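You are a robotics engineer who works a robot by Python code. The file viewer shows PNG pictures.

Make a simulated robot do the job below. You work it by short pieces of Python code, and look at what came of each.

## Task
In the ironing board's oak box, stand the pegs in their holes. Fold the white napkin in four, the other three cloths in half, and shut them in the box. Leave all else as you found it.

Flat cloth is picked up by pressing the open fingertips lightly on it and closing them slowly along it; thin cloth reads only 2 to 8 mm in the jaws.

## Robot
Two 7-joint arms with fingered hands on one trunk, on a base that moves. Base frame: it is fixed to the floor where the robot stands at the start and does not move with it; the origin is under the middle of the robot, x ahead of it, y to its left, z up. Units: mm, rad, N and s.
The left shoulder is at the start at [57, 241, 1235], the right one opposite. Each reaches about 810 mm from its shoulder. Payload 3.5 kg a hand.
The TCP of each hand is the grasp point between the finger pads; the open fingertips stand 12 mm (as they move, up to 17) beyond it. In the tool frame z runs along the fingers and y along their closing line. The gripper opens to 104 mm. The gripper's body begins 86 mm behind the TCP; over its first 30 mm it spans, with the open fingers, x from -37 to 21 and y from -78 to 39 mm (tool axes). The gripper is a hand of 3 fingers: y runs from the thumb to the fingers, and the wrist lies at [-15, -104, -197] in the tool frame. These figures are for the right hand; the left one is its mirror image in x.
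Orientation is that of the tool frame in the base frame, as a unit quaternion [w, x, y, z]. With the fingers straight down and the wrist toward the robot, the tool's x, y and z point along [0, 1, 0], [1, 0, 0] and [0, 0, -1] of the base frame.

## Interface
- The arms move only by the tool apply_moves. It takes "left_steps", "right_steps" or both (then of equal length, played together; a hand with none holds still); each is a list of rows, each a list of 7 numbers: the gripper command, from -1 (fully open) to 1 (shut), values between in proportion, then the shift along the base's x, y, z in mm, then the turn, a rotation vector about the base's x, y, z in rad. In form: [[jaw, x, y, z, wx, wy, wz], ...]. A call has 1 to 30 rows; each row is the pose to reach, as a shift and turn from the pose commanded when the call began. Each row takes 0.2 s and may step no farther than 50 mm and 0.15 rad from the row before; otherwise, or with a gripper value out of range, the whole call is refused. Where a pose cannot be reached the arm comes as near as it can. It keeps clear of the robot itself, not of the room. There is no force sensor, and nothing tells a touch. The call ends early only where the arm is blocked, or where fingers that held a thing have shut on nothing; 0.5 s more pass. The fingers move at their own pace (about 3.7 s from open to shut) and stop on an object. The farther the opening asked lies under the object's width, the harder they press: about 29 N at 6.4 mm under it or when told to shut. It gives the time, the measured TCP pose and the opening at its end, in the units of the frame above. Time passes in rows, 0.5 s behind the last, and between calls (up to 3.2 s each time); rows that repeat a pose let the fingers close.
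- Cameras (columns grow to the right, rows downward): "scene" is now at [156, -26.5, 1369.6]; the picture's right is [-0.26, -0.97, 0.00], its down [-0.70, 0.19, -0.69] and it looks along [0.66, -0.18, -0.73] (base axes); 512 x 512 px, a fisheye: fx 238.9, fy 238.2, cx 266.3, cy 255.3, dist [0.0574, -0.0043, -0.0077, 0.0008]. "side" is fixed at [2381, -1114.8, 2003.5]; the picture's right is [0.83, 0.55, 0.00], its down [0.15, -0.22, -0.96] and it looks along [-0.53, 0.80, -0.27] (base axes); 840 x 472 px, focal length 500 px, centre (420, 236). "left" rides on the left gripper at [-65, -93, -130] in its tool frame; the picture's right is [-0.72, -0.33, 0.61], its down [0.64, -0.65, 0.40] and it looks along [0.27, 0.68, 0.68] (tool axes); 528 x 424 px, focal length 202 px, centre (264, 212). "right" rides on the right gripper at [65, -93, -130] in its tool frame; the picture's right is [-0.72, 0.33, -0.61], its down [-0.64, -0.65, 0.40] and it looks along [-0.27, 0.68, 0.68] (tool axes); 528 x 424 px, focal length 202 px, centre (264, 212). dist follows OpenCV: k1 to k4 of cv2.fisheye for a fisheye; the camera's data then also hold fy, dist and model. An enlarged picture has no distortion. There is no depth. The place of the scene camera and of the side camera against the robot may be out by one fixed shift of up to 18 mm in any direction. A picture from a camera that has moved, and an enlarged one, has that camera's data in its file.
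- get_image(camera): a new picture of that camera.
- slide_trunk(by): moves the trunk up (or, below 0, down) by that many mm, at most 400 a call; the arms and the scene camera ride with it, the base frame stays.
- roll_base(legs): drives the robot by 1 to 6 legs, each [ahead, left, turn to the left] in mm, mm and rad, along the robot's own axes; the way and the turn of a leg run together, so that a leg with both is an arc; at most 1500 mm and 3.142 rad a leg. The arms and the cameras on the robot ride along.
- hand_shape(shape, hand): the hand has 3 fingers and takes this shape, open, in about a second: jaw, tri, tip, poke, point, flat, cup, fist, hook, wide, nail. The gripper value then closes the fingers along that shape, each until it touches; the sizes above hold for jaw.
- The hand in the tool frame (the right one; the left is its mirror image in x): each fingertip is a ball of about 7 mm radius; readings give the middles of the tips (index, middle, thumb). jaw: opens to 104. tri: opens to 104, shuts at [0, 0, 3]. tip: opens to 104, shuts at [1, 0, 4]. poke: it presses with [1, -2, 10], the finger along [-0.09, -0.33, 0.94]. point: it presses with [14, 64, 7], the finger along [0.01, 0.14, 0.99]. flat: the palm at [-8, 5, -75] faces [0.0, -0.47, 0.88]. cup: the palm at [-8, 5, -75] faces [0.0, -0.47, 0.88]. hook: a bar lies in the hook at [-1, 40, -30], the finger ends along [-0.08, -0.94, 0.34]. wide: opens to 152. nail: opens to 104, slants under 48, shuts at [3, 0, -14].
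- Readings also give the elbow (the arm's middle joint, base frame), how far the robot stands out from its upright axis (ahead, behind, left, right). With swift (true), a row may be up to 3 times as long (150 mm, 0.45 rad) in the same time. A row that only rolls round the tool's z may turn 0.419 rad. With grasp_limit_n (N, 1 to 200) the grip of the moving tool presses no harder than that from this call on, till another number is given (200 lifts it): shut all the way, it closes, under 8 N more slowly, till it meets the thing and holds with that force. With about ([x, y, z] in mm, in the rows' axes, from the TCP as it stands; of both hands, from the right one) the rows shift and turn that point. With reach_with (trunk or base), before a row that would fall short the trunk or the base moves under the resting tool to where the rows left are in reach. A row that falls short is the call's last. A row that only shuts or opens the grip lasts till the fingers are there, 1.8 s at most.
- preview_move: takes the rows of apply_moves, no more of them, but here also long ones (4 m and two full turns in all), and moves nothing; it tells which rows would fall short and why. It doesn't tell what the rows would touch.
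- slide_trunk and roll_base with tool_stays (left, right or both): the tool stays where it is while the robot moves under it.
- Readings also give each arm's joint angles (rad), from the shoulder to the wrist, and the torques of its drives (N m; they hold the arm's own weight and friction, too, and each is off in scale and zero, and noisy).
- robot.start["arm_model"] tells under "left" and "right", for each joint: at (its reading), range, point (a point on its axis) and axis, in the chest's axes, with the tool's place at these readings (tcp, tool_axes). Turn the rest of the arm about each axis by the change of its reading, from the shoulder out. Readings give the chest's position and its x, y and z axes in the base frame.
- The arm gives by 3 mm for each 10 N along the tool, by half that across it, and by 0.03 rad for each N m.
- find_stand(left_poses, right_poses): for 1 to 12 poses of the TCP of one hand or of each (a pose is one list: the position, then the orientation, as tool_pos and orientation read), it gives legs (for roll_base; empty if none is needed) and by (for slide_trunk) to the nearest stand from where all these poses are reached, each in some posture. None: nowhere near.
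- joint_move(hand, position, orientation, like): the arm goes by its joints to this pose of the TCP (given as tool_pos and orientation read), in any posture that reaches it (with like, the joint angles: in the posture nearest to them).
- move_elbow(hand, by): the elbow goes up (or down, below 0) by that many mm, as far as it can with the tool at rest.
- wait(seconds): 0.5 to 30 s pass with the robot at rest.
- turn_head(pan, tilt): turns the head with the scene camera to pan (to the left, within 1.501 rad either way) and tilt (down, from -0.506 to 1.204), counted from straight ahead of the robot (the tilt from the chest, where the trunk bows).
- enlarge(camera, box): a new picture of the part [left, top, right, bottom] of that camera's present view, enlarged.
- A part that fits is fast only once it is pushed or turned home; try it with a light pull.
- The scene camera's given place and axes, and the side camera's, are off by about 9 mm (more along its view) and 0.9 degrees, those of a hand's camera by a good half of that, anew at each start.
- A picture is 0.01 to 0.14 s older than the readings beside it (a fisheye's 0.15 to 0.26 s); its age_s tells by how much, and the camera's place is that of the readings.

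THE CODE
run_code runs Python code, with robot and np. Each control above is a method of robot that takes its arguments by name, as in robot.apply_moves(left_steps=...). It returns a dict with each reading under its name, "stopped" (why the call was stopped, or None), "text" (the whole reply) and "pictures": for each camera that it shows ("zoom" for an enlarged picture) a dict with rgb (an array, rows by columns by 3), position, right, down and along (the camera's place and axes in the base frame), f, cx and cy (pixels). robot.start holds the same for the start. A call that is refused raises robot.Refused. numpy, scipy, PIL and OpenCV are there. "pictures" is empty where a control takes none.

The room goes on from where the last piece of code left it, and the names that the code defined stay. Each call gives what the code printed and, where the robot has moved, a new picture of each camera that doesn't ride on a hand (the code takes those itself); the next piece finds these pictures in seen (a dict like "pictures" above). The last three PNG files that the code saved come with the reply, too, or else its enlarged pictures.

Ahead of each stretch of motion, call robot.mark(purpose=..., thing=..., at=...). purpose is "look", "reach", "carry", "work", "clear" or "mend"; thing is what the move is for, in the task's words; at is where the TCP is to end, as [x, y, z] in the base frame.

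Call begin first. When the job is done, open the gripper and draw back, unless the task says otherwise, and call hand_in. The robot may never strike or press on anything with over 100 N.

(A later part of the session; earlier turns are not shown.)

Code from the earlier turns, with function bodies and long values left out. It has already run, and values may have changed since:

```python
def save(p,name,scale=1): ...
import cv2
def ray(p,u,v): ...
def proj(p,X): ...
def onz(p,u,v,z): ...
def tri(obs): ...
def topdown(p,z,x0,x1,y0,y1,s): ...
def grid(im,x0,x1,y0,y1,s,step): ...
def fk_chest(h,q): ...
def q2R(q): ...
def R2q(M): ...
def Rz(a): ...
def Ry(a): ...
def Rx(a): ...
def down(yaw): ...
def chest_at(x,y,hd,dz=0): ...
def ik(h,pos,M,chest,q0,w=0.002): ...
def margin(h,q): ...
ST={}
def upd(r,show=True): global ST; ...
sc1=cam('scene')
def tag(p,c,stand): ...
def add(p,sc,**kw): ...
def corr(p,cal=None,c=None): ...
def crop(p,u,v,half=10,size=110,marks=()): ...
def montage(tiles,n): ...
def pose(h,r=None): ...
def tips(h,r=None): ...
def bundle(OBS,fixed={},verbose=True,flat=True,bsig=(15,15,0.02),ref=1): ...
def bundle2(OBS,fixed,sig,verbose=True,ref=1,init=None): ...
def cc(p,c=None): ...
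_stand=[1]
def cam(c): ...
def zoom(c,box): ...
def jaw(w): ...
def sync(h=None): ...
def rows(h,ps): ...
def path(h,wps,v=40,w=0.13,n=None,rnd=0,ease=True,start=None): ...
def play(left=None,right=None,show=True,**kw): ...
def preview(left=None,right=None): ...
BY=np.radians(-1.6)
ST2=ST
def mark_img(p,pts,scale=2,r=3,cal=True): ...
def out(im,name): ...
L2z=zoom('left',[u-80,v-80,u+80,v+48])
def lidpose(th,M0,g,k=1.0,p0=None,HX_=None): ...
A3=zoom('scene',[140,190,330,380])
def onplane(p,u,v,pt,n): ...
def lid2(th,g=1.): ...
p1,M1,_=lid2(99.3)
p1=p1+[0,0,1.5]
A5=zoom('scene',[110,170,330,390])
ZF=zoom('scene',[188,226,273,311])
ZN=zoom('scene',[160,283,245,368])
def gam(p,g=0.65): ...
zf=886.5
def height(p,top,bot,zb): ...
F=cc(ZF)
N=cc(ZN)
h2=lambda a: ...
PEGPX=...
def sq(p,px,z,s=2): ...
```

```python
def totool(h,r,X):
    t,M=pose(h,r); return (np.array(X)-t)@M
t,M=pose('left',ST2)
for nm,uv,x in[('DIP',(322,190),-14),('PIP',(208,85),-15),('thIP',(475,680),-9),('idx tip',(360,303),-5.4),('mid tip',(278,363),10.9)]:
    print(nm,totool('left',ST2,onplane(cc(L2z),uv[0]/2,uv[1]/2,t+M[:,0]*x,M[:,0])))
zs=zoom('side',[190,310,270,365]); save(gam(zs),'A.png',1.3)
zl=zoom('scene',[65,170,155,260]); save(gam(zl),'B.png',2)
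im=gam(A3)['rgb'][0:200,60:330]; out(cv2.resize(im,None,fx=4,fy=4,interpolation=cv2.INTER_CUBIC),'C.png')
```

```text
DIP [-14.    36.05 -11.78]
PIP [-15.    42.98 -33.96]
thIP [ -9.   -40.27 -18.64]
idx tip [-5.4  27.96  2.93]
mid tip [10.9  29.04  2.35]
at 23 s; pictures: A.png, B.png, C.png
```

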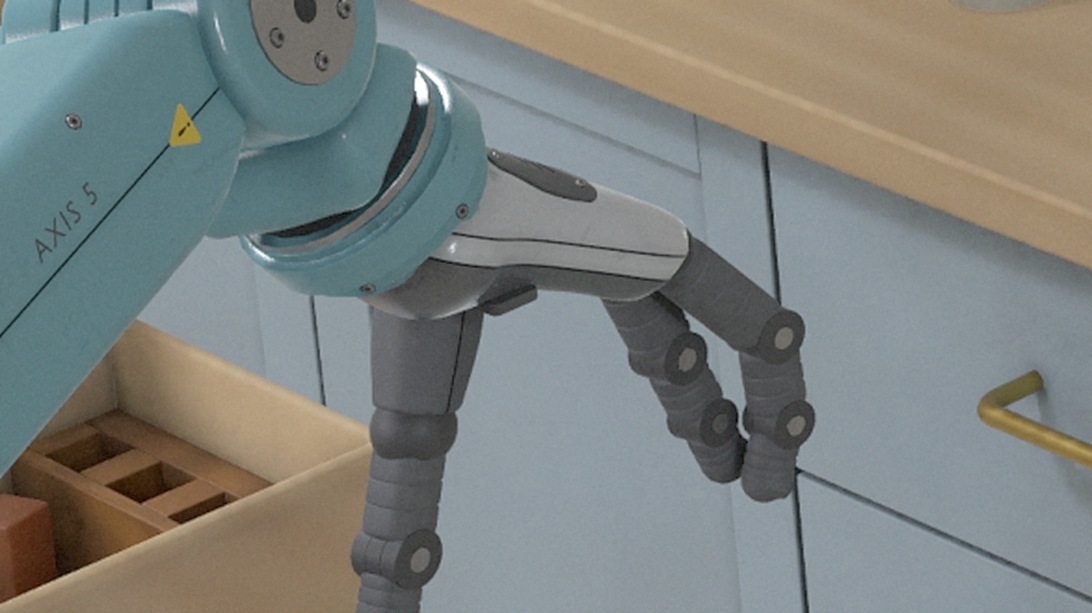

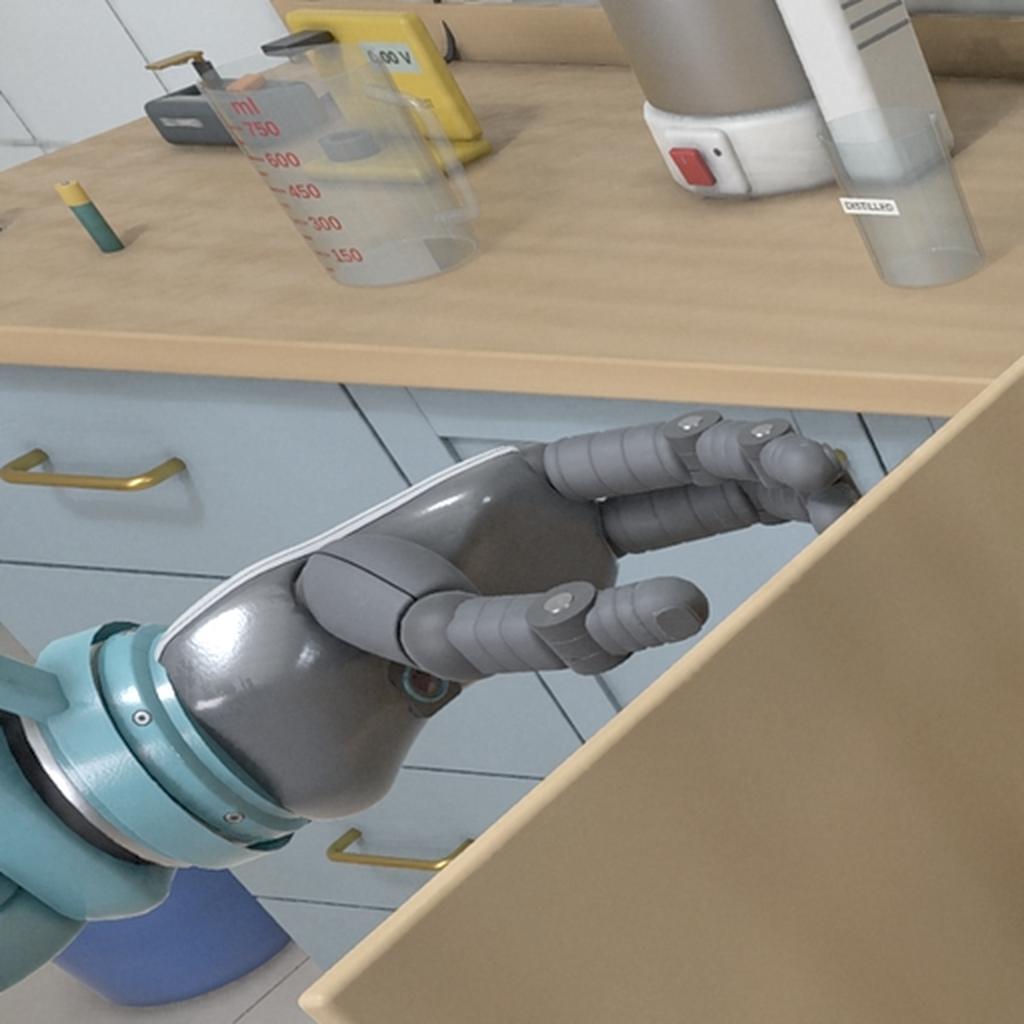

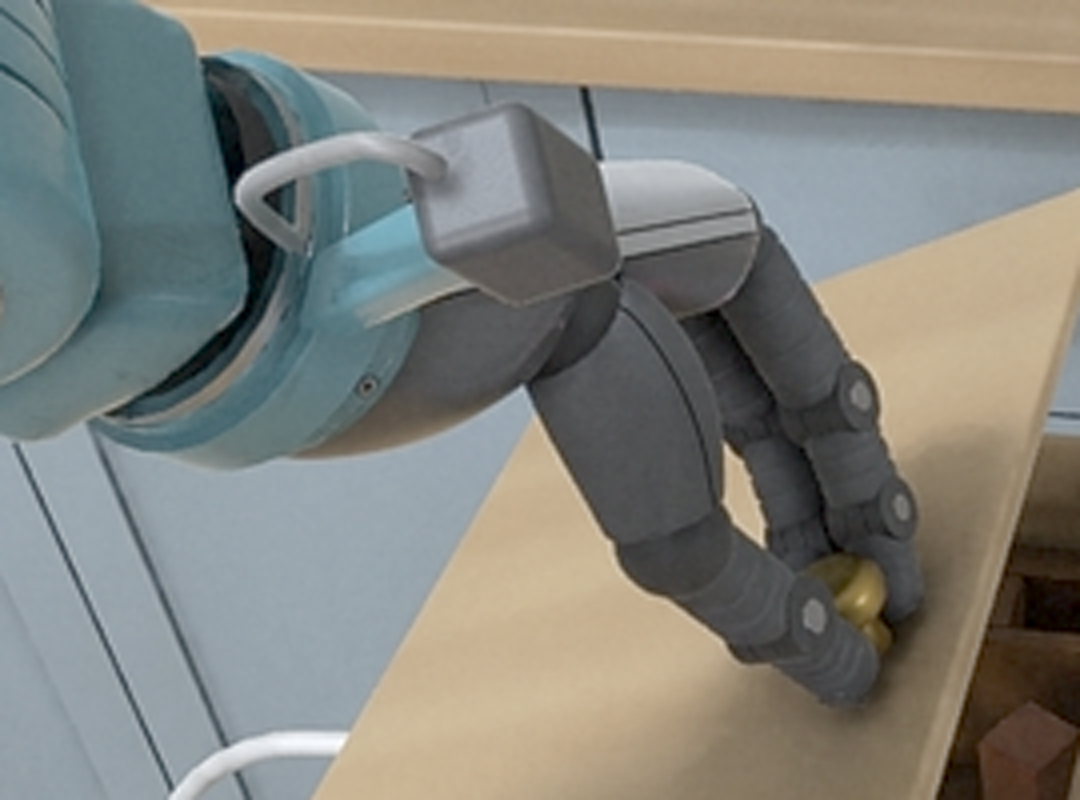

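```python
ZT=934.5; ZR=939.5
PEG={k:sq(p,px,ZT)[:2] for k,(p,px) in PEGPX.items()}
for k,v in PEG.items(): print(k,v)
HOLE={}
for i,px in enumerate(([(294,191),(386,198),(359,260),(265,253)],[(456,205),(549,212),(527,274),(428,266)],[(620,218),(715,225),(697,287),(597,280)],[(786,231),(883,238),(870,303),(768,295)])): HOLE['f%d'%(i+1)]=sq(F,px,ZR)[0]
for i,(a,b) in enumerate([((174,558),(293,575)),((379,586),(501,603)),((589,614),(713,631)),((803,643),(931,659))]):
    HOLE['n%d'%(i+1)]=(onz(N,*h2(a),ZR)+onz(N,*h2(b),ZR))/2+Rz(BY)@[0,-12,0]
for k,v in HOLE.items(): print(k,v)
for uv in[(258,427),(376,433)]: print('foot',onz(cc(sc1,'scene'),*uv,0))
def hand(yaw,side=0,lean=0):
    # side: tilt about closing axis (hand's top toward tool -x if >0); lean: top toward the thumb side if >0
    M=down(np.radians(yaw)); return M@Ry(np.radians(side))@Rx(-np.radians(lean))
M=hand(90,20,0); print(-M[:,2], -hand(180,0,20)[:,2])
def pv(h,p,M):
    r=robot.preview_move(**{h+'_steps':rows(h,[[np.array(p)+[0,0,120],M,0],[p,M,0]])}); return r['text'].split('\n'+h+' fingertips')[0][:330]
for k in('n1','n4','f1','f4'):
    for a in((88,20,0),(88,0,0),(178,0,0)): print(k,a,pv('right',HOLE[k]+[0,0,42],hand(*a)))
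```

```text
A (array([478.84, -39.44, 934.5 ]), np.float64(16.676901669165442))
B (array([593.74, -54.35, 934.5 ]), np.float64(-32.98715148040953))
C (array([ 462.94, -106.46,  934.5 ]), np.float64(28.467757322195737))
D (array([ 556.04, -123.96,  934.5 ]), np.float64(15.345068592428605))
E (array([ 476.61, -205.58,  934.5 ]), np.float64(34.96495432385191))
F (array([ 469.58, -252.37,  934.5 ]), np.float64(3.051264193593628))
G (array([ 516.12, -255.39,  934.5 ]), np.float64(15.006841789541088))
H (array([ 555.57, -258.58,  934.5 ]), np.float64(-22.439357316052412))
f1 [468.65   1.07 939.5 ]
f2 [510.24  -0.23 939.5 ]
f3 [552.02  -1.25 939.5 ]
f4 [593.82  -2.56 939.5 ]
n1 [ 459.72 -299.83  939.5 ]
n2 [ 501.38 -301.22  939.5 ]
n3 [ 543.04 -302.5   939.5 ]
n4 [ 584.82 -303.75  939.5 ]
foot [ 602.93 -336.04    0.  ]
foot [1235.72 -353.69    0.  ]
[ 0.34 -0.    0.94] [ 0.34 -0.    0.94]
n1 (88, 20, 0) right hand would fall short: row 1, 2 (row 1: joint 2 at its end (1 is at the shoulder); short by 296.0 mm and 0.157 rad; another posture of the arm reaches the last pose; with reach_with the robot looks for a place from which the rows are in reach)
n1 (88, 0, 0) right hand would fall short: row 1, 2 (row 1: joint 2 at its end (1 is at the shoulder); short by 334.0 mm and 0.017 rad; no clear posture reaches the last pose from here; it does with the base 0.0 mm ahead and 100.0 to the left; it does with the tool turned by [0.017, 0.262, 0.0] rad about the base axes; with reach_with the rob
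n1 (178, 0, 0) right hand would fall short: row 1, 2 (row 1: joint 2 at its end (1 is at the shoulder); short by 253.0 mm and 0.576 rad; another posture of the arm reaches the last pose; with reach_with the robot looks for a place from which the rows are in reach)
n4 (88, 20, 0) right hand would fall short: row 1, 2 (row 1: joint 2 at its end (1 is at the shoulder); short by 163.0 mm and 0.105 rad; another posture of the arm reaches the last pose; with reach_with the robot looks for a place from which the rows are in reach)
n4 (88, 0, 0) right hand would fall short: row 1, 2 (row 1: joint 2 at its end (1 is at the shoulder); short by 210.0 mm and 0.017 rad; another posture of the arm reaches the last pose; with reach_with the robot looks for a place from which the rows are in reach)
n4 (178, 0, 0) right hand would fall short: row 1, 2 (row 1: joint 1, 2 at its end (1 is at the shoulder); short by 118.0 mm and 0.332 rad; another posture of the arm reaches the last pose; with reach_with the robot looks for a place from which the rows are in reach)
f1 (88, 20, 0) right hand would fall short: row 1, 2 (row 1: joint 1, 2 at its end (1 is at the shoulder); short by 339.0 mm and 0.175 rad; no clear posture reaches the last pose from here; it does with the base 71.0 mm ahead and 71.0 to the left; with reach_with the robot looks for a place from which the rows are in reach)
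f1 (88, 0, 0) right hand would fall short: row 1, 2 (row 1: joint 1, 2 at its end (1 is at the shoulder); short by 372.0 mm and 0.017 rad; no clear posture reaches the last pose from here; it does with the base 141.0 mm ahead and 141.0 to the left; with reach_with the robot looks for a place from which the rows are in reach)
f1 (178, 0, 0) right hand would fall short: row 1, 2 (row 1: joint 1, 2 at its end (1 is at the shoulder); short by 330.0 mm and 0.75 rad; no clear posture reaches the last pose from here; it does with the base 141.0 mm ahead and 141.0 to the left; with reach_with the robot looks for a place from which the rows are in reach)
f4 (88, 20, 0) right hand would fall short: row 1, 2 (row 1: joint 1, 2 at its end (1 is at the shoulder); short by 216.0 mm and 0.14 rad; another posture of the arm reaches the last pose; with reach_with the robot looks for a place from which the rows are in reach)
f4 (88, 0, 0) right hand would fall short: row 1, 2 (row 1: joint 1, 2 at its end (1 is at the shoulder); short by 255.0 mm and 0.017 rad; the last pose is in reach with the trunk moved by -100.0 mm; with reach_with the robot looks for a place from which the rows are in reach)
f4 (178, 0, 0) right hand would fall short: row 1, 2 (row 1: joint 1, 2 at its end (1 is at the shoulder); short by 222.0 mm and 0.593 rad; no clear posture reaches the last pose from here; it does with the base 100.0 mm ahead and 0.0 to the left and the trunk moved by -150.0; with reach_with the robot looks for a place from which the rows are
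at 23 s; pictures: scene, side
```

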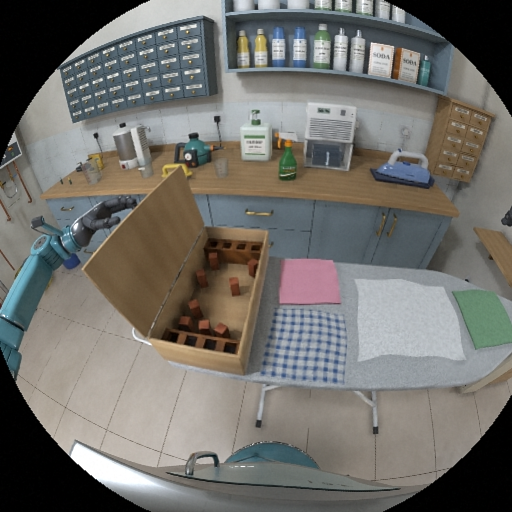

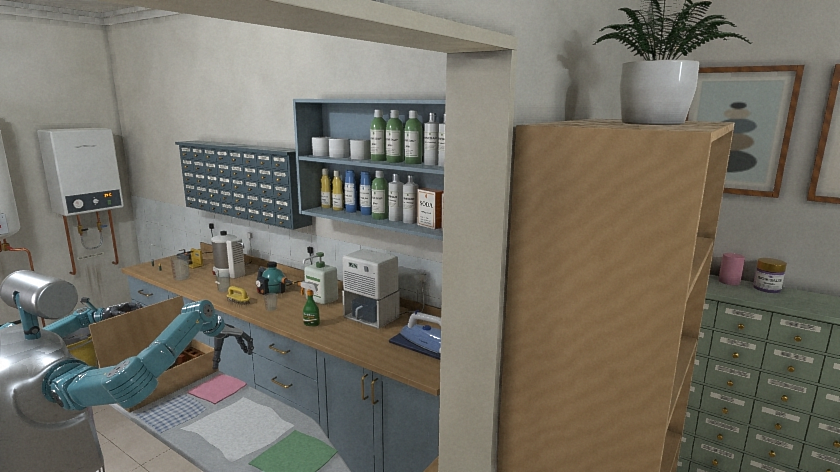

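```python
BY=np.radians(-1.8); RB=Rz(BY)
BC=np.array([526.8,-151.0,0])   # box centre
def sdbox(P,c,hs,Rm):
    q=np.abs((P-c)@Rm)-hs; return np.linalg.norm(np.maximum(q,0),axis=1)+np.minimum(q.max(1),0)
def bx(c,hs): return (BC+RB@np.array(c,float),np.array(hs,float),RB)
IX,IY=86.7,177.5
ENV=[bx([-IX-3.5,0,929],[3.5,IY+7,49]),bx([IX+3.5,0,929],[3.5,IY+7,49]),bx([0,IY+3.5,929],[IX,3.5,49]),bx([0,-IY-3.5,929],[IX,3.5,49]),
     bx([0,IY-23,913],[IX,23,26.5]),bx([0,-IY+23,913],[IX,23,26.5])]
Rl=RB@Ry(-np.radians(100)); ENV.append((BC+RB@np.array([-95,0,983.])+Rl@np.array([94,0,-1.5]),np.array([94,184.5,3.5]),Rl))
def pegbox(c,yaw,top): return (np.array([c[0],c[1],top-24]),np.array([10.5,10.5,24]),Rz(np.radians(yaw)))
def chain(pts,n=4):
    o=[]
    for a,b in zip(pts[:-1],pts[1:]): o+=[np.array(a)+(np.array(b)-np.array(a))*t for t in np.arange(n)/n]
    return o+[np.array(pts[-1],float)]
def handspheres(c):
    S=chain([(1,c,3.5,7),(4,c+8.5,-12,8),(8,c+17,-34,9),(14,24,-70,10)])+chain([(0,-c,3,7.3),(0,-c-7,-10,8),(0,-c-12,-18.6,10),(2,-c-20,-45,12),(5,-38,-88,17)],3)
    S+=chain([(10,25,-78,14),(5,-50,-130,22)],3)+chain([(-14,25,-78,14),(-20,-50,-130,22)],3)+[(-15,-65,-145,46),(-15,-104,-197,52),(68,-100,-137,25),(35,-85,-142,14)]
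    return np.array(S,float)
def clear(mid,M,c,env,hs=(0,12,25,45,70)):
    S=handspheres(c); P=(S[:,:3]-[0.5,0,3.3])@M.T+mid; P=np.vstack([P+[0,0,h] for h in hs]); r=np.tile(S[:,3],len(hs))
    return min((sdbox(P,*e)-r).min() for e in env)
def cneed(alpha,lean):
    a=np.radians(abs(alpha)); c=17.5/np.cos(a)
    if c*np.sin(a)>10.5:
        b=np.pi/4-a; c=14.85*np.cos(b)+np.sqrt(49-(14.85*np.sin(b))**2)
    return c/np.cos(np.radians(lean))
def wrap(a,m=90): return (a+m/2)%m-m/2
def scan(k,others,marg=2.5):
    c0,y0=PEG[k]; env=ENV+[pegbox(*PEG[o],ZT) for o in others]; res=[]
    for yaw in np.arange(45,206,5):
        al=wrap(yaw-y0)
        for side in range(-30,31,10):
            for lean in(-15,-8,0,8,15,22):
                c=cneed(al,lean); dep=4+c*np.sin(np.radians(abs(lean)))
                res.append((clear(np.array([c0[0],c0[1],ZT-dep]),hand(yaw,side,lean),c+marg,env),yaw,al,side,lean))
    return np.array(res)
order=['H','G','F','E','D','C','B','A']; SC={}
for i,k in enumerate(order):
    r=SC[k]=scan(k,order[i+1:]); print(k)
    for cond in((np.abs(r[:,2])<=7.5)&(r[:,4]==0),(np.abs(r[:,2])<=18)&(np.abs(r[:,4])<=8),np.abs(r[:,4])<=8,np.abs(r[:,2])<=18,np.abs(r[:,2])<=90):
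        s=r[cond]; sc_=np.minimum(s[:,0],4)-0.01*(np.abs(s[:,2])+np.abs(s[:,3])+2*np.abs(s[:,4])); print('   ',s[np.argmax(sc_)])
```

```text
H
    [  1.15 155.    -2.56  10.     0.  ]
    [  3.59 145.   -12.56  10.     0.  ]
    [  3.59 145.   -12.56  10.     0.  ]
    [  3.59 145.   -12.56  10.     0.  ]
    [  3.59 145.   -12.56  10.     0.  ]
G
    [  5.55 195.    -0.01   0.     0.  ]
    [  5.55 195.    -0.01   0.     0.  ]
    [  5.55 195.    -0.01   0.     0.  ]
    [  5.55 195.    -0.01   0.     0.  ]
    [  5.55 195.    -0.01   0.     0.  ]
F
    [ -3.33 100.     6.95  10.     0.  ]
    [  1.58 200.    16.95 -20.     8.  ]
    [  3.51 125.    31.95  30.    -8.  ]
    [  4.3  195.    11.95   0.    22.  ]
    [  4.3  195.    11.95   0.    22.  ]
E
    [  6.36 125.     0.04  10.     0.  ]
    [  5.66 115.    -9.96   0.     0.  ]
    [  5.66 115.    -9.96   0.     0.  ]
    [  5.66 115.    -9.96   0.     0.  ]
    [  5.66 115.    -9.96   0.     0.  ]
D
    [ 36.21 105.    -0.35   0.     0.  ]
    [ 36.21 105.    -0.35   0.     0.  ]
    [ 36.21 105.    -0.35   0.     0.  ]
    [ 36.21 105.    -0.35   0.     0.  ]
    [ 36.21 105.    -0.35   0.     0.  ]
C
    [  4.74 115.    -3.47  30.     0.  ]
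    [  3.97 110.    -8.47  20.     0.  ]
    [  3.97 110.    -8.47  20.     0.  ]
    [  3.97 110.    -8.47  20.     0.  ]
    [  3.97 110.    -8.47  20.     0.  ]
B
    [ 0.7  60.    2.99  0.    0.  ]
    [ 2.78 55.   -2.01  0.    8.  ]
    [  3.73 125.   -22.01 -30.    -8.  ]
    [ 4.52 55.   -2.01  0.   15.  ]
    [ 4.52 55.   -2.01  0.   15.  ]
A
    [  1.22 200.     3.32 -30.     0.  ]
    [  4.4  205.     8.32 -30.     0.  ]
    [  4.4  205.     8.32 -30.     0.  ]
    [  4.4  205.     8.32 -30.     0.  ]
    [  4.4  205.     8.32 -30.     0.  ]
at 23 s; pictures: none, as the robot has not moved
```

```python
robot.mark(purpose='reach',thing='pegs',at=[555,-258,934])
upd(robot.hand_shape(shape='tip',hand='right'),False); print(ST['right_fingertips'],ST['right_grip_width'])
zs=zoom('side',[190,310,275,365]); save(gam(zs),'A.png',1.3); STs=ST
R6=cam('right'); save(gam(R6),'R.png',2)
```

```text
[[-0.4, 58.2, 1.8], [-9.0, -2.9, -42.0], [-0.1, -58.8, 1.8]] 97.8
at 26 s; pictures: scene, side, A.png, R.png
```

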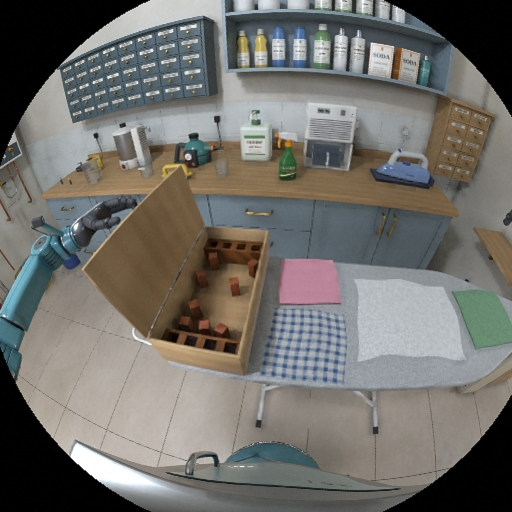

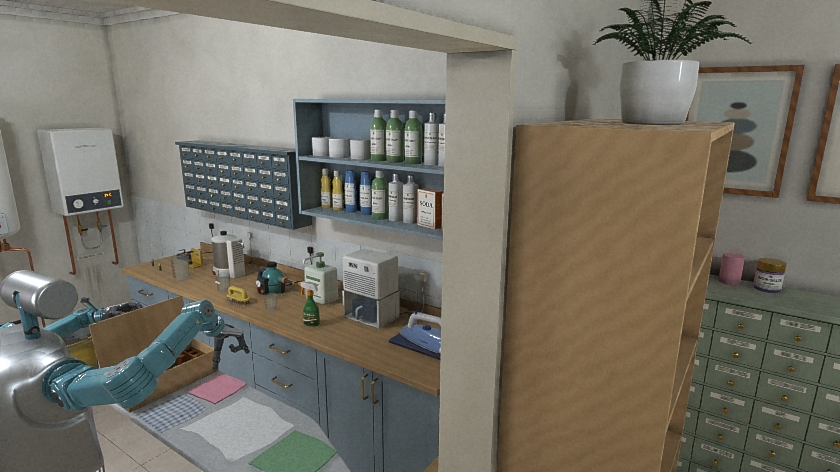

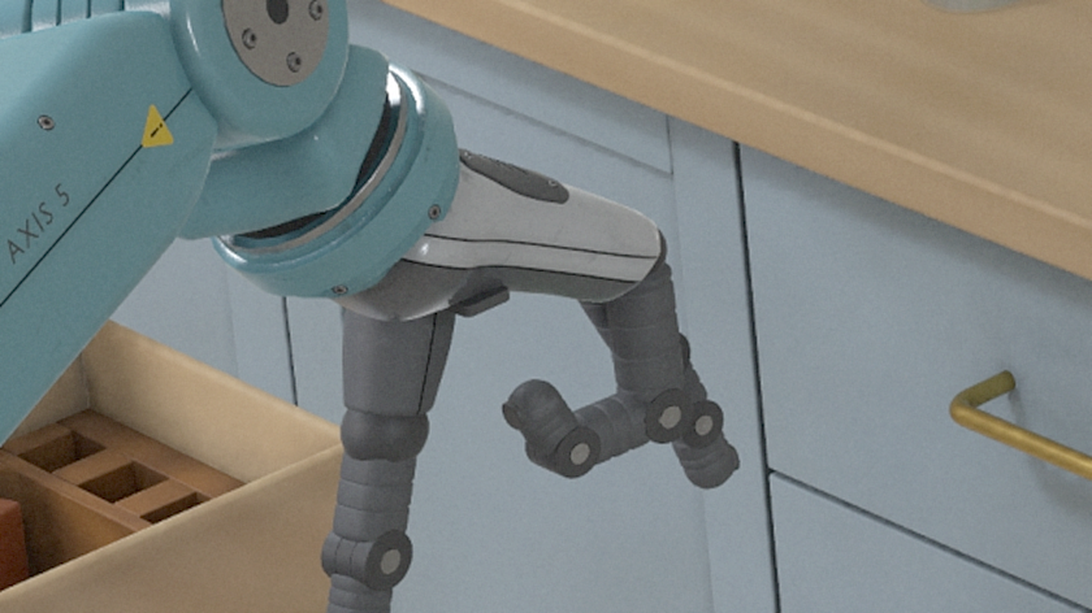

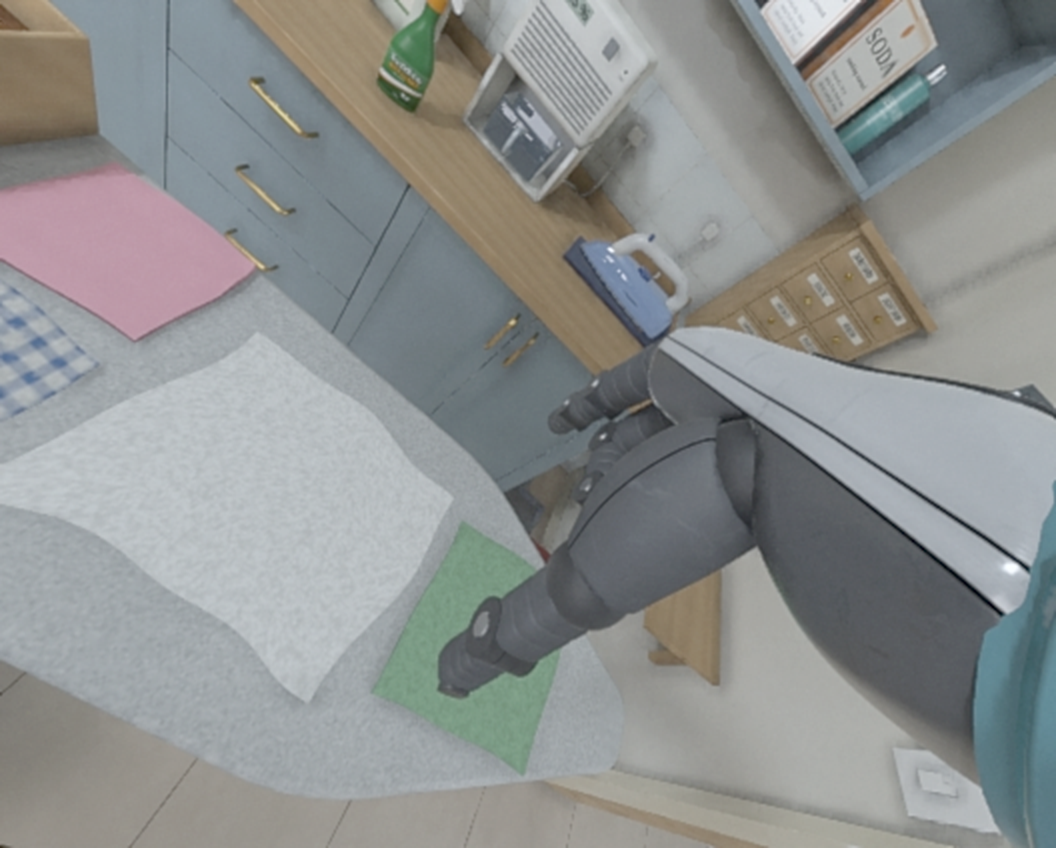

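```python
t,M=pose('right',STs)
for nm,uv,x in[('mPIP',(668,414),-22),('mDIP',(580,454),-19),('mtip',(538,403),-9),('iDIP',(704,425),-4),('itip',(708,462),-0.4),('thIP',(390,561),-9),('thMCP',(385,432),1),('mMCP',(640,255),-16)]:
    print(nm,totool('right',STs,onplane(cc(zs),uv[0]/1.3,uv[1]/1.3,t+M[:,0]*x,M[:,0])))
_hs0=handspheres
def handspheres(c):
    return np.vstack([_hs0(c),np.array(chain([(-16,27,-72,10),(-13,33,-30,9.5),(-10,7,-24,8.5),(-9,-3,-42,7)]))])
def holeclear(hk,al,side,lean,rot,filled,ins=5,dep0=4):
    c=cneed(al,lean); dep=dep0+c*np.sin(np.radians(abs(lean)))
    env=ENV+[pegbox(HOLE[o],np.degrees(BY),ZR-16+48) for o in filled]
    return clear(HOLE[hk]+[0,0,48-ins-dep],hand(np.degrees(BY)+rot+al,side,lean),c+2,env)
def pegclear(k,yaw,side,lean,others,marg=2.5):
    c0,y0=PEG[k]; al=wrap(yaw-y0); c=cneed(al,lean); dep=4+c*np.sin(np.radians(abs(lean)))
    return clear(np.array([c0[0],c0[1],ZT-dep]),hand(yaw,side,lean),c+marg,ENV+[pegbox(*PEG[o],ZT) for o in others])
print('holes: rows side -30..30, lean 0')
for hk in HOLE:
    for rot in(90,180): print(hk,rot,np.array([holeclear(hk,0,s,0,rot,[o for o in HOLE if o!=hk]) for s in range(-30,31,10)]))
for i,k in enumerate(order):
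    for base in(PEG[k][1]+90,PEG[k][1]+180):
        for al in(-20,-10,0,10,20):
            v=np.array([pegclear(k,base+al,s,0,order[i+1:]) for s in range(-30,31,10)])
            if v.max()>0: print(k,round(base+al),al,v)
```

```text
mPIP [-22.    28.04 -33.29]
mDIP [-19.     0.55 -31.97]
mtip [ -9.    -4.21 -46.88]
iDIP [ -4.    52.82 -13.71]
itip [-0.4  55.7   0.52]
thIP [ -9.   -54.63 -20.98]
thMCP [  1.   -45.49 -53.03]
mMCP [-16.    27.99 -81.08]
holes: rows side -30..30, lean 0
f1 90 [-48.51 -45.4  -16.67 -23.53 -14.61  -0.05  -0.1 ]
f1 180 [-12.07 -11.97 -12.04 -12.36 -12.49 -12.42 -12.33]
f2 90 [-39.13 -20.13 -25.69  -0.3   -0.09  -0.06  -0.11]
f2 180 [6.22 6.38 6.42 6.46 6.51 6.46 6.41]
f3 90 [-28.45  -7.87  -0.58  -0.42  -0.32  -0.29  -0.34]
f3 180 [6.34 6.53 6.57 6.6  6.55 6.5  6.45]
f4 90 [-1.05 -0.8  -0.59 -0.43 -0.33 -0.3  -0.34]
f4 180 [-2.32 -2.33 -2.35 -2.36 -2.37 -2.39 -2.57]
n1 90 [-19.38 -19.19  -0.49  -0.5   -0.62  -0.82  -1.11]
n1 180 [-12.03 -12.05 -12.44 -12.12 -11.99 -12.06 -12.33]
n2 90 [-1.67 -0.64 -0.55 -0.56 -0.67 -0.88 -1.17]
n2 180 [6.27 6.44 6.47 6.47 6.43 6.37 6.32]
n3 90 [-0.8  -0.62 -0.52 -0.54 -0.65 -0.86 -1.15]
n3 180 [6.26 6.44 6.47 6.52 6.52 6.47 6.42]
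n4 90 [-0.76 -0.57 -0.48 -0.49 -0.61 -0.82 -1.1 ]
n4 180 [-2.77 -2.78 -2.8  -2.81 -2.83 -2.84 -2.86]
H 138 -20 [-4.67 -2.95 -1.34  0.16  1.57  1.51 -4.15]
H 148 -10 [-2.43 -0.72  0.86  1.93  2.93  0.21 -3.85]
H 158 0 [-3.14 -2.11 -1.16 -0.25  0.58 -0.2  -2.93]
G 125 20 [-5.17 -3.89 -2.72 -1.7  -0.8   0.03  0.7 ]
G 175 -20 [0.96 1.86 2.67 3.31 3.72 3.9  3.85]
G 185 -10 [2.98 3.55 3.8  4.13 4.27 4.18 3.87]
G 195 0 [-0.25  3.22  5.86  5.55  5.06  4.64  4.07]
G 205 10 [-3.01 -0.49  2.02  4.44  6.67  5.86  4.63]
G 215 20 [-5.45 -3.25 -1.12  0.75  2.39  3.97  5.46]
E 105 -20 [-41.04 -18.11 -28.43  -4.15  17.38  23.57  24.65]
E 115 -10 [-20.12 -13.91  -6.75   5.67  11.65  17.56  21.42]
E 125 0 [-16.36 -13.29  -4.74   1.09   6.37  11.68  16.84]
E 135 10 [-17.44 -12.38  -7.4   -3.04   1.47   6.01  10.42]
E 145 20 [-17.15 -12.25 -10.24  -6.75  -3.14   0.49   4.02]
E 205 -10 [  1.52  -1.3   -4.1   -6.8   -9.31 -12.28 -16.89]
E 215 0 [  5.28   1.54  -2.18  -5.77  -9.56 -14.01 -16.95]
E 225 10 [  9.76   5.2    0.67  -3.69  -8.72 -16.46 -17.18]
E 235 20 [ 14.81   9.58   4.38  -0.63  -6.74 -17.49 -30.37]
D 85 -20 [-27.56 -13.22  10.09  32.65  23.08  11.66   0.75]
D 95 -10 [-15.8    4.65  27.83  35.5   27.96  16.56   3.87]
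D 105 0 [ 5.63 25.45 41.96 35.97 27.69 17.34  6.83]
D 115 10 [29.85 39.85 36.55 29.3  21.81 12.66  2.77]
D 125 20 [34.94 33.92 29.36 22.7  15.99  8.85 -0.16]
D 175 -20 [6.52 6.15 5.75 5.35 4.91 4.5  4.12]
D 185 -10 [2.26 4.14 5.14 6.2  7.23 8.25 9.21]
D 195 0 [-1.49  2.82  5.2   7.68 10.14 12.56 14.84]
D 205 10 [-4.05  2.31  5.99  9.82 13.65 17.39 20.92]
D 215 20 [-5.41  2.3   7.59 12.65 17.72 22.67 26.53]
C 98 -20 [-48.76 -37.2  -17.44 -28.06  -7.02  10.11  10.19]
C 108 -10 [-49.97 -19.45 -27.18 -13.67  -1.29   4.92   6.96]
C 118 0 [-27.47 -28.22 -17.45 -12.35  -6.96  -1.24   3.1 ]
B 127 -20 [  0.26  -2.47  -7.26 -11.96 -14.03 -12.86 -11.69]
A 217 20 [  0.84  -0.88  -4.75  -8.47 -12.49 -17.48 -16.69]
at 26 s; pictures: none, as the robot has not moved
```

```python
def handspheres(c):
    return np.vstack([_hs0(c),np.array(chain([(-16,29,-76,10),(-13,30.5,-32,9),(-10.5,3,-30,8.5),(-9,-3,-42,7)]))])
def scan(k,others,marg=2.0):
    c0,y0=PEG[k]; res=[]
    for yaw in np.arange(35,221,5):
        for side in range(-35,36,5):
            for lean in(-20,-15,-10,-5,0,5,10,15,20): res.append((pegclear(k,yaw,side,lean,others,marg),yaw,wrap(yaw-y0),side,lean))
    return np.array(res)
for k in 'FBA':
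    r=SC[k]=scan(k,[]); print(k)
    for am in(7.5,18,28,45):
        for lm in(0,5,10,15,20):
            s=r[(np.abs(r[:,2])<=am)&(np.abs(r[:,4])<=lm)]; sc_=np.minimum(s[:,0],3)-0.01*(np.abs(s[:,2])+np.abs(s[:,3])+2*np.abs(s[:,4])); print('   ',am,lm,s[np.argmax(sc_)])
```

```text
F
    7.5 0 [ -3.07 100.     6.95   0.     0.  ]
    7.5 5 [ -1.79 100.     6.95  15.    -5.  ]
    7.5 10 [ -0.42 190.     6.95 -25.    10.  ]
    7.5 15 [  2.56 190.     6.95 -20.    15.  ]
    7.5 20 [  2.98 190.     6.95   0.    20.  ]
    18 0 [ -1.99 110.    16.95  25.     0.  ]
    18 5 [ -0.27 200.    16.95 -25.     5.  ]
    18 10 [  2.1  195.    11.95 -25.    10.  ]
    18 15 [  3.61 195.    11.95 -15.    15.  ]
    18 20 [  2.98 190.     6.95   0.    20.  ]
    28 0 [  0.02 120.    26.95  35.     0.  ]
    28 5 [  2.01 120.    26.95  35.    -5.  ]
    28 10 [  3.45 120.    26.95  30.   -10.  ]
    28 15 [  3.61 195.    11.95 -15.    15.  ]
    28 20 [  2.98 190.     6.95   0.    20.  ]
    45 0 [  2.97 130.    36.95  35.     0.  ]
    45 5 [  2.97 130.    36.95  35.     0.  ]
    45 10 [  2.97 130.    36.95  35.     0.  ]
    45 15 [  3.61 195.    11.95 -15.    15.  ]
    45 20 [  2.98 190.     6.95   0.    20.  ]
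B
    7.5 0 [ -4.03  60.     2.99 -15.     0.  ]
    7.5 5 [ -2.05  60.     2.99 -15.     5.  ]
    7.5 10 [  0.48 140.    -7.01 -35.   -10.  ]
    7.5 15 [  1.92 140.    -7.01 -35.   -15.  ]
    7.5 20 [  2.64 140.    -7.01 -35.   -20.  ]
    18 0 [  0.35 130.   -17.01 -35.     0.  ]
    18 5 [  2.6  130.   -17.01 -35.    -5.  ]
    18 10 [  3.17 130.   -17.01 -30.   -10.  ]
    18 15 [  3.17 130.   -17.01 -30.   -10.  ]
    18 20 [  2.98  70.    12.99 -10.    20.  ]
    28 0 [  3.88 120.   -27.01 -30.     0.  ]
    28 5 [  3.88 120.   -27.01 -30.     0.  ]
    28 10 [  3.88 120.   -27.01 -30.     0.  ]
    28 15 [  3.88 120.   -27.01 -30.     0.  ]
    28 20 [  3.88 120.   -27.01 -30.     0.  ]
    45 0 [  3.88 120.   -27.01 -30.     0.  ]
    45 5 [  3.88 120.   -27.01 -30.     0.  ]
    45 10 [  3.88 120.   -27.01 -30.     0.  ]
    45 15 [  3.88 120.   -27.01 -30.     0.  ]
    45 20 [  3.88 120.   -27.01 -30.     0.  ]
A
    7.5 0 [  1.35 200.     3.32 -35.     0.  ]
    7.5 5 [  3.59 200.     3.32 -30.     5.  ]
    7.5 10 [  3.67 195.    -1.68 -20.    10.  ]
    7.5 15 [  3.67 195.    -1.68 -20.    10.  ]
    7.5 20 [  3.67 195.    -1.68 -20.    10.  ]
    18 0 [  3.18 205.     8.32 -35.     0.  ]
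    18 5 [  3.59 200.     3.32 -30.     5.  ]
    18 10 [  3.67 195.    -1.68 -20.    10.  ]
    18 15 [  3.67 195.    -1.68 -20.    10.  ]
    18 20 [  3.67 195.    -1.68 -20.    10.  ]
    28 0 [  3.18 205.     8.32 -35.     0.  ]
    28 5 [  3.59 200.     3.32 -30.     5.  ]
    28 10 [  3.67 195.    -1.68 -20.    10.  ]
    28 15 [  3.67 195.    -1.68 -20.    10.  ]
    28 20 [  3.67 195.    -1.68 -20.    10.  ]
    45 0 [  3.18 205.     8.32 -35.     0.  ]
    45 5 [  3.59 200.     3.32 -30.     5.  ]
    45 10 [  3.67 195.    -1.68 -20.    10.  ]
    45 15 [  3.67 195.    -1.68 -20.    10.  ]
    45 20 [  3.67 195.    -1.68 -20.    10.  ]
at 26 s; pictures: none, as the robot has not moved
```

```python
PLAN={'H':(150,5,0,'n3',180),'G':(195,10,0,'n4',90),'F':(193,-20,13,'n2',180),'E':(125,20,0,'n1',90),'D':(105,15,0,'f4',90),'C':(113,28,0,'f1',90),'B':(128,-30,-4,'f3',180),'A':(197,-22,9,'f2',180)}
KP=[]
for i,(k,(yaw,side,lean,hk,rot)) in enumerate(PLAN.items()):
    al=wrap(yaw-PEG[k][1]); done=[v[3] for v in list(PLAN.values())[:i]]
    print(k,hk,'peg',round(pegclear(k,yaw,side,lean,list(PLAN)[i+1:],2),1),'hole',round(holeclear(hk,al,side,lean,rot,done),1),round(holeclear(hk,0,side,lean,rot,done),1))
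    KP+=[(k,PEG[k][0],hand(yaw,side,lean)),(hk,HOLE[hk]+[0,0,60],hand(rot-1.8,side,lean))]
def selfclear(h,pts,p,M,ch):
    cp,C=ch; S=np.array(chain([(*pts[3],52),(*pts[5],52)],6)+chain([(*(pts[2]+pts[3])/2,50),(*pts[3],52)],2))
    Hs=handspheres(20)[-17:]; Hs=np.array([(-15,-65,-145,46),(68,-100,-137,25),(0,-40,-40,20)],float)
    if h=='left': Hs[:,0]*=-1
    S=np.vstack([S,np.c_[Hs[:,:3]@M.T+p,Hs[:,3]]]); P=(S[:,:3]-cp)@C
    d=np.minimum(sdbox(P,np.array([-10,0,-115.]),np.array([105,170,185.]),np.eye(3))-30,np.linalg.norm(P-[70,0,160],axis=1)-85)
    return (d-S[:,3]).min()
SEEDS=[np.array(s) for s in([1.7,0.6,-1.5,2.0,0.9,-1.4,1.4],[1.2,0.4,-0.9,1.6,0.5,-1.2,1.0],[2.0,0.3,-1.7,1.6,1.2,-1.5,1.0],[1.5,-0.1,-1.2,1.2,0.8,-1.0,0.5])]
def bestik(h,p,M,ch):
    b=None
    for s in SEEDS:
        q,e1,e2,pts=ik(h,p,M,ch,s,0.001); sc=selfclear(h,pts,p,M,ch); mg=margin(h,q).min()
        v=-e1*10-e2*1000+min(sc,40)+min(mg,0.3)*100
        if b is None or v>b[0]: b=(v,q,e1,sc,mg,pts)
    return b
for stand in[(620,-655,105,0),(580,-660,100,0),(540,-660,92,0),(560,-690,105,0),(600,-690,115,0)]:
    ch=chest_at(stand[0],stand[1],np.radians(stand[2]),stand[3]); print(stand)
    o=[(n,bestik('right',p,M,ch)) for n,p,M in KP]
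    print('  ',[(n,int(np.linalg.norm(b[5][5]-b[5][1])),int(b[3]),round(float(b[4]),2)) for n,b in o])
```

```text
H n3 peg 2.2 hole 17.2 18.8
G n4 peg 5.4 hole -0.6 -0.6
F n2 peg 2.4 hole 0.2 0.3
E n1 peg 12.0 hole -0.8 -0.8
D f4 peg 22.8 hole -0.3 -0.3
C f1 peg 5.4 hole -0.0 -0.1
B f3 peg 1.9 hole 6.9 6.7
A f2 peg 3.7 hole 2.8 2.8
(620, -655, 105, 0)
   [('H', 326, 117, 0.36), ('n3', 326, 99, 0.36), ('G', 439, 99, 0.87), ('n4', 246, 23, 0.05), ('F', 375, 104, 0.57), ('n2', 277, 65, 0.16), ('E', 393, 75, 0.66), ('n1', 331, 51, 0.21), ('D', 397, 114, 0.67), ('f4', 467, 110, 0.88), ('C', 463, 68, 0.72), ('f1', 510, 82, 0.69), ('B', 455, 89, 0.58), ('f3', 489, 101, 0.83), ('A', 547, 73, 0.65), ('f2', 522, 84, 0.74)]
(580, -660, 100, 0)
   [('H', 331, 120, 0.38), ('n3', 331, 104, 0.38), ('G', 444, 79, 0.65), ('n4', 236, 26, 0.01), ('F', 377, 96, 0.58), ('n2', 275, 68, 0.16), ('E', 395, 78, 0.66), ('n1', 315, 46, 0.25), ('D', 404, 91, 0.71), ('f4', 479, 106, 0.92), ('C', 469, 91, 0.81), ('f1', 516, 78, 0.66), ('B', 458, 88, 0.65), ('f3', 500, 94, 0.81), ('A', 558, 67, 0.58), ('f2', 534, 79, 0.69)]
(540, -660, 92, 0)
   [('H', 348, 118, 0.45), ('n3', 348, 108, 0.45), ('G', 461, 89, 0.77), ('n4', 240, 36, 0.02), ('F', 391, 84, 0.65), ('n2', 287, 77, 0.2), ('E', 409, 95, 0.73), ('n1', 309, 43, 0.29), ('D', 423, 83, 0.8), ('f4', 502, 92, 0.79), ('C', 486, 67, 0.66), ('f1', 534, 54, 0.46), ('B', 473, 79, 0.69), ('f3', 522, 78, 0.67), ('A', 579, 46, 0.35), ('f2', 557, 63, 0.52)]
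(560, -690, 105, 0)
   [('H', 328, 135, 0.37), ('n3', 327, 117, 0.37), ('G', 441, 96, 0.63), ('n4', 234, 51, 0.0), ('F', 373, 115, 0.56), ('n2', 268, 83, 0.13), ('E', 390, 99, 0.64), ('n1', 296, 69, 0.24), ('D', 403, 130, 0.7), ('f4', 481, 103, 0.71), ('C', 466, 92, 0.89), ('f1', 513, 94, 0.81), ('B', 454, 105, 0.7), ('f3', 501, 112, 0.99), ('A', 559, 78, 0.7), ('f2', 536, 89, 0.78)]
(600, -690, 115, 0)
   [('H', 304, 123, 0.27), ('n3', 302, 101, 0.26), ('G', 417, 118, 0.77), ('n4', 234, 50, 0.0), ('F', 351, 133, 0.47), ('n2', 248, 72, 0.05), ('E', 368, 112, 0.54), ('n1', 291, 72, 0.2), ('D', 377, 144, 0.58), ('f4', 451, 140, 0.92), ('C', 442, 125, 0.89), ('f1', 488, 90, 0.82), ('B', 431, 120, 0.6), ('f3', 472, 132, 0.83), ('A', 530, 94, 0.87), ('f2', 506, 120, 1.08)]
at 26 s; pictures: none, as the robot has not moved
```

```python
def drive(x,y,hd,**kw):
    x0,y0,h0=ST['robot x, y, heading']; dth=hd-h0; d=(Rz(-h0)@np.array([x-x0,y-y0,0]))[:2]
    if abs(dth)>1e-4:
        A=np.array([[np.sin(dth),-(1-np.cos(dth))],[1-np.cos(dth),np.sin(dth)]])/dth; d=np.linalg.solve(A,d)
    r=upd(robot.roll_base(legs=[[float(d[0]),float(d[1]),float(dth)]],**kw)); sync(); _stand[0]+=1; return r
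def chest_now(): return np.array(ST['chest position']),np.array(ST['chest axes']).T
PLAN['G']=(195,-10,0,'n4',90)
robot.mark(purpose='reach',thing='pegs',at=[555,-258,934])
drive(620,-655,np.radians(105))
ch=chest_now(); pH=PEG['H'][0]+[10,0,130]; MH=hand(*PLAN['H'][:3])
b=bestik('right',pH,MH,ch); print(b[1],b[2:5],b[5][3]); q0=np.array(ST['right_joint angles'])
for s in SEEDS:
    q,e1,e2,pts=ik('right',pH,MH,ch,s,0.001); print(q,e1,pts[3],selfclear('right',pts,pH,MH,ch))
for t in np.linspace(0,1,9):
    p,M,pts=fk_chest('right',q0+(b[1]-q0)*t); print(ch[1]@p+ch[0],ch[1]@M[:,2],ch[1]@pts[3]+ch[0])
```

```text
t 28.1 stopped None base [618.0, -650.8, 1.835]
  left [145.5, -250.1, 1148.4] [0.745, -0.075, 0.656, 0.088] w 46.2 q [0.429, 1.009, -0.112, 1.37, 2.615, -1.054, 0.157] elb [104.0, -647.0, 1089.0]
  right [902.3, -136.3, 1204.1] [-0.001, -0.13, 0.992, 0.0] w 97.8 q [0.284, 1.904, 0.173, 2.004, 1.726, -1.168, 0.508] elb [1106.0, -453.0, 1342.0]
[ 1.65  0.74 -1.45  2.26  1.23 -1.14  0.83] (np.float64(0.00013824980937525175), np.float64(97.61427701989481), np.float64(0.2562900599019642)) [ 949.15 -254.22 1232.5 ]
[ 1.65  0.74 -1.45  2.26  1.23 -1.14  0.83] 0.00013824980937525175 [ 949.15 -254.22 1232.5 ] 97.61427701989481
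[ 1.14  0.56 -0.88  2.26  1.08 -1.57  0.64] 0.002793273946307577 [ 910.91 -267.26 1114.57] 97.61427701989481
[ 1.75  0.75 -1.56  2.26  1.25 -1.06  0.86] 0.003241730539083754 [ 950.53 -255.42 1253.65] 97.61427701989481
[ 1.38  0.68 -1.16  2.26  1.17 -1.35  0.74] 0.0002616580229761127 [ 937.17 -256.17 1173.96] 97.61427701989481
[ 902.19 -136.43 1203.83] [-0. -0. -1.] [1106.37 -452.99 1341.34]
[ 900.73 -138.02 1166.99] [-0.11 -0.03 -0.99] [1119.36 -451.05 1296.58]
[ 873.93 -139.13 1132.69] [-0.21 -0.07 -0.98] [1120.92 -436.91 1253.9 ]
[ 826.9  -142.35 1106.49] [-0.27 -0.11 -0.96] [1111.38 -412.14 1218.12]
[ 767.23 -151.36 1090.44] [-0.3  -0.16 -0.94] [1091.75 -379.66 1193.22]
[ 703.64 -168.94 1082.85] [-0.29 -0.19 -0.94] [1063.65 -343.36 1181.88]
[ 644.56 -195.32 1079.27] [-0.24 -0.19 -0.95] [1029.07 -307.6  1185.22]
[ 596.96 -227.27 1074.43] [-0.15 -0.16 -0.98] [ 990.19 -276.66 1202.74]
[ 565.56 -258.58 1064.49] [-0.04 -0.08 -1.  ] [ 949.15 -254.22 1232.5 ]
at 28 s; pictures: scene, side
```

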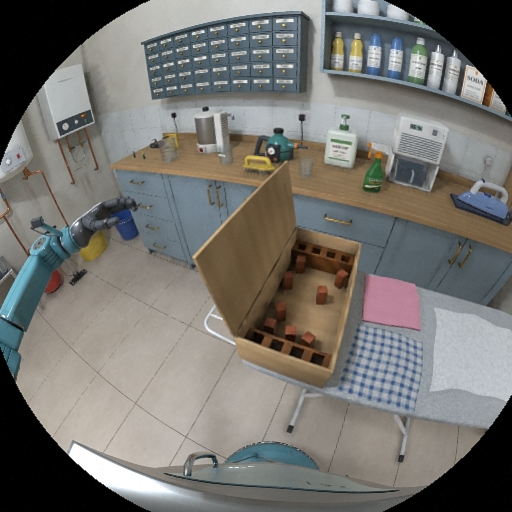

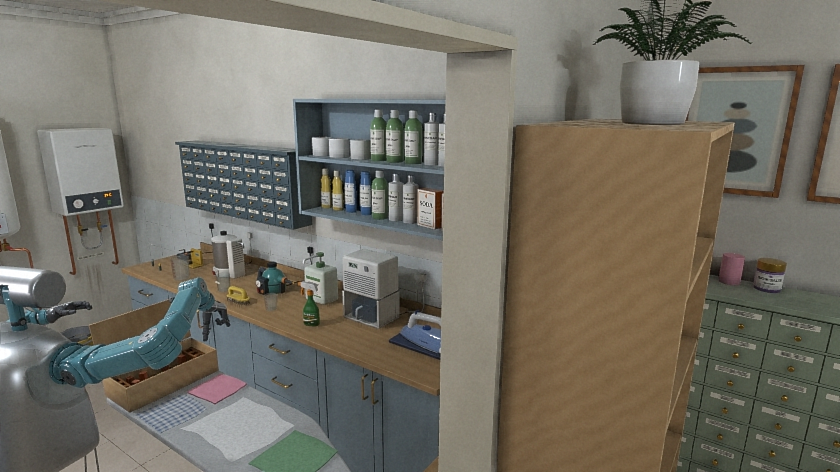

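```python
def zoomat(c,X,half,p=None):
    p=p or cam(c); u,v=proj(cc(p),X)[0]; H,W=p['rgb'].shape[:2]; hw=half*W/H
    u=np.clip(u,hw,W-hw); v=np.clip(v,half,H-half)
    return zoom(c,[u-hw,v-half,u+hw,v+half])
sc2=cam('scene'); ZF2=zoomat('scene',[530,-50,935],43,sc2); ZN2=zoomat('scene',[520,-270,935],55,sc2); R7=cam('right'); R7z=zoomat('right',[540,-120,940],90,R7)
upd(robot.joint_move(hand='right',position=[float(a) for a in pH],orientation=R2q(MH),like=[1.65,0.74,-1.45,2.26,1.23,-1.14,0.83])); sync('right')
R8=cam('right'); ST8=ST
allp=[v[0] for v in PEG.values()]+list(HOLE.values())
out(mark_img(gam(ZF2),allp),'A.png'); out(mark_img(gam(ZN2),allp),'B.png'); out(mark_img(gam(R8),allp),'R.png')
```

```text
t 35.5 stopped None base [617.8, -650.8, 1.835]
  left [144.8, -250.3, 1148.5] [0.745, -0.075, 0.656, 0.088] w 46.2 q [0.429, 1.009, -0.112, 1.37, 2.615, -1.054, 0.157] elb [104.0, -647.0, 1089.0]
  right [565.3, -258.9, 1064.8] [-0.036, -0.499, 0.866, -0.023] w 97.8 q [1.616, 0.735, -1.408, 2.257, 1.223, -1.171, 0.82] elb [947.0, -254.0, 1225.0]
at 36 s; pictures: scene, side, A.png, B.png, R.png
```

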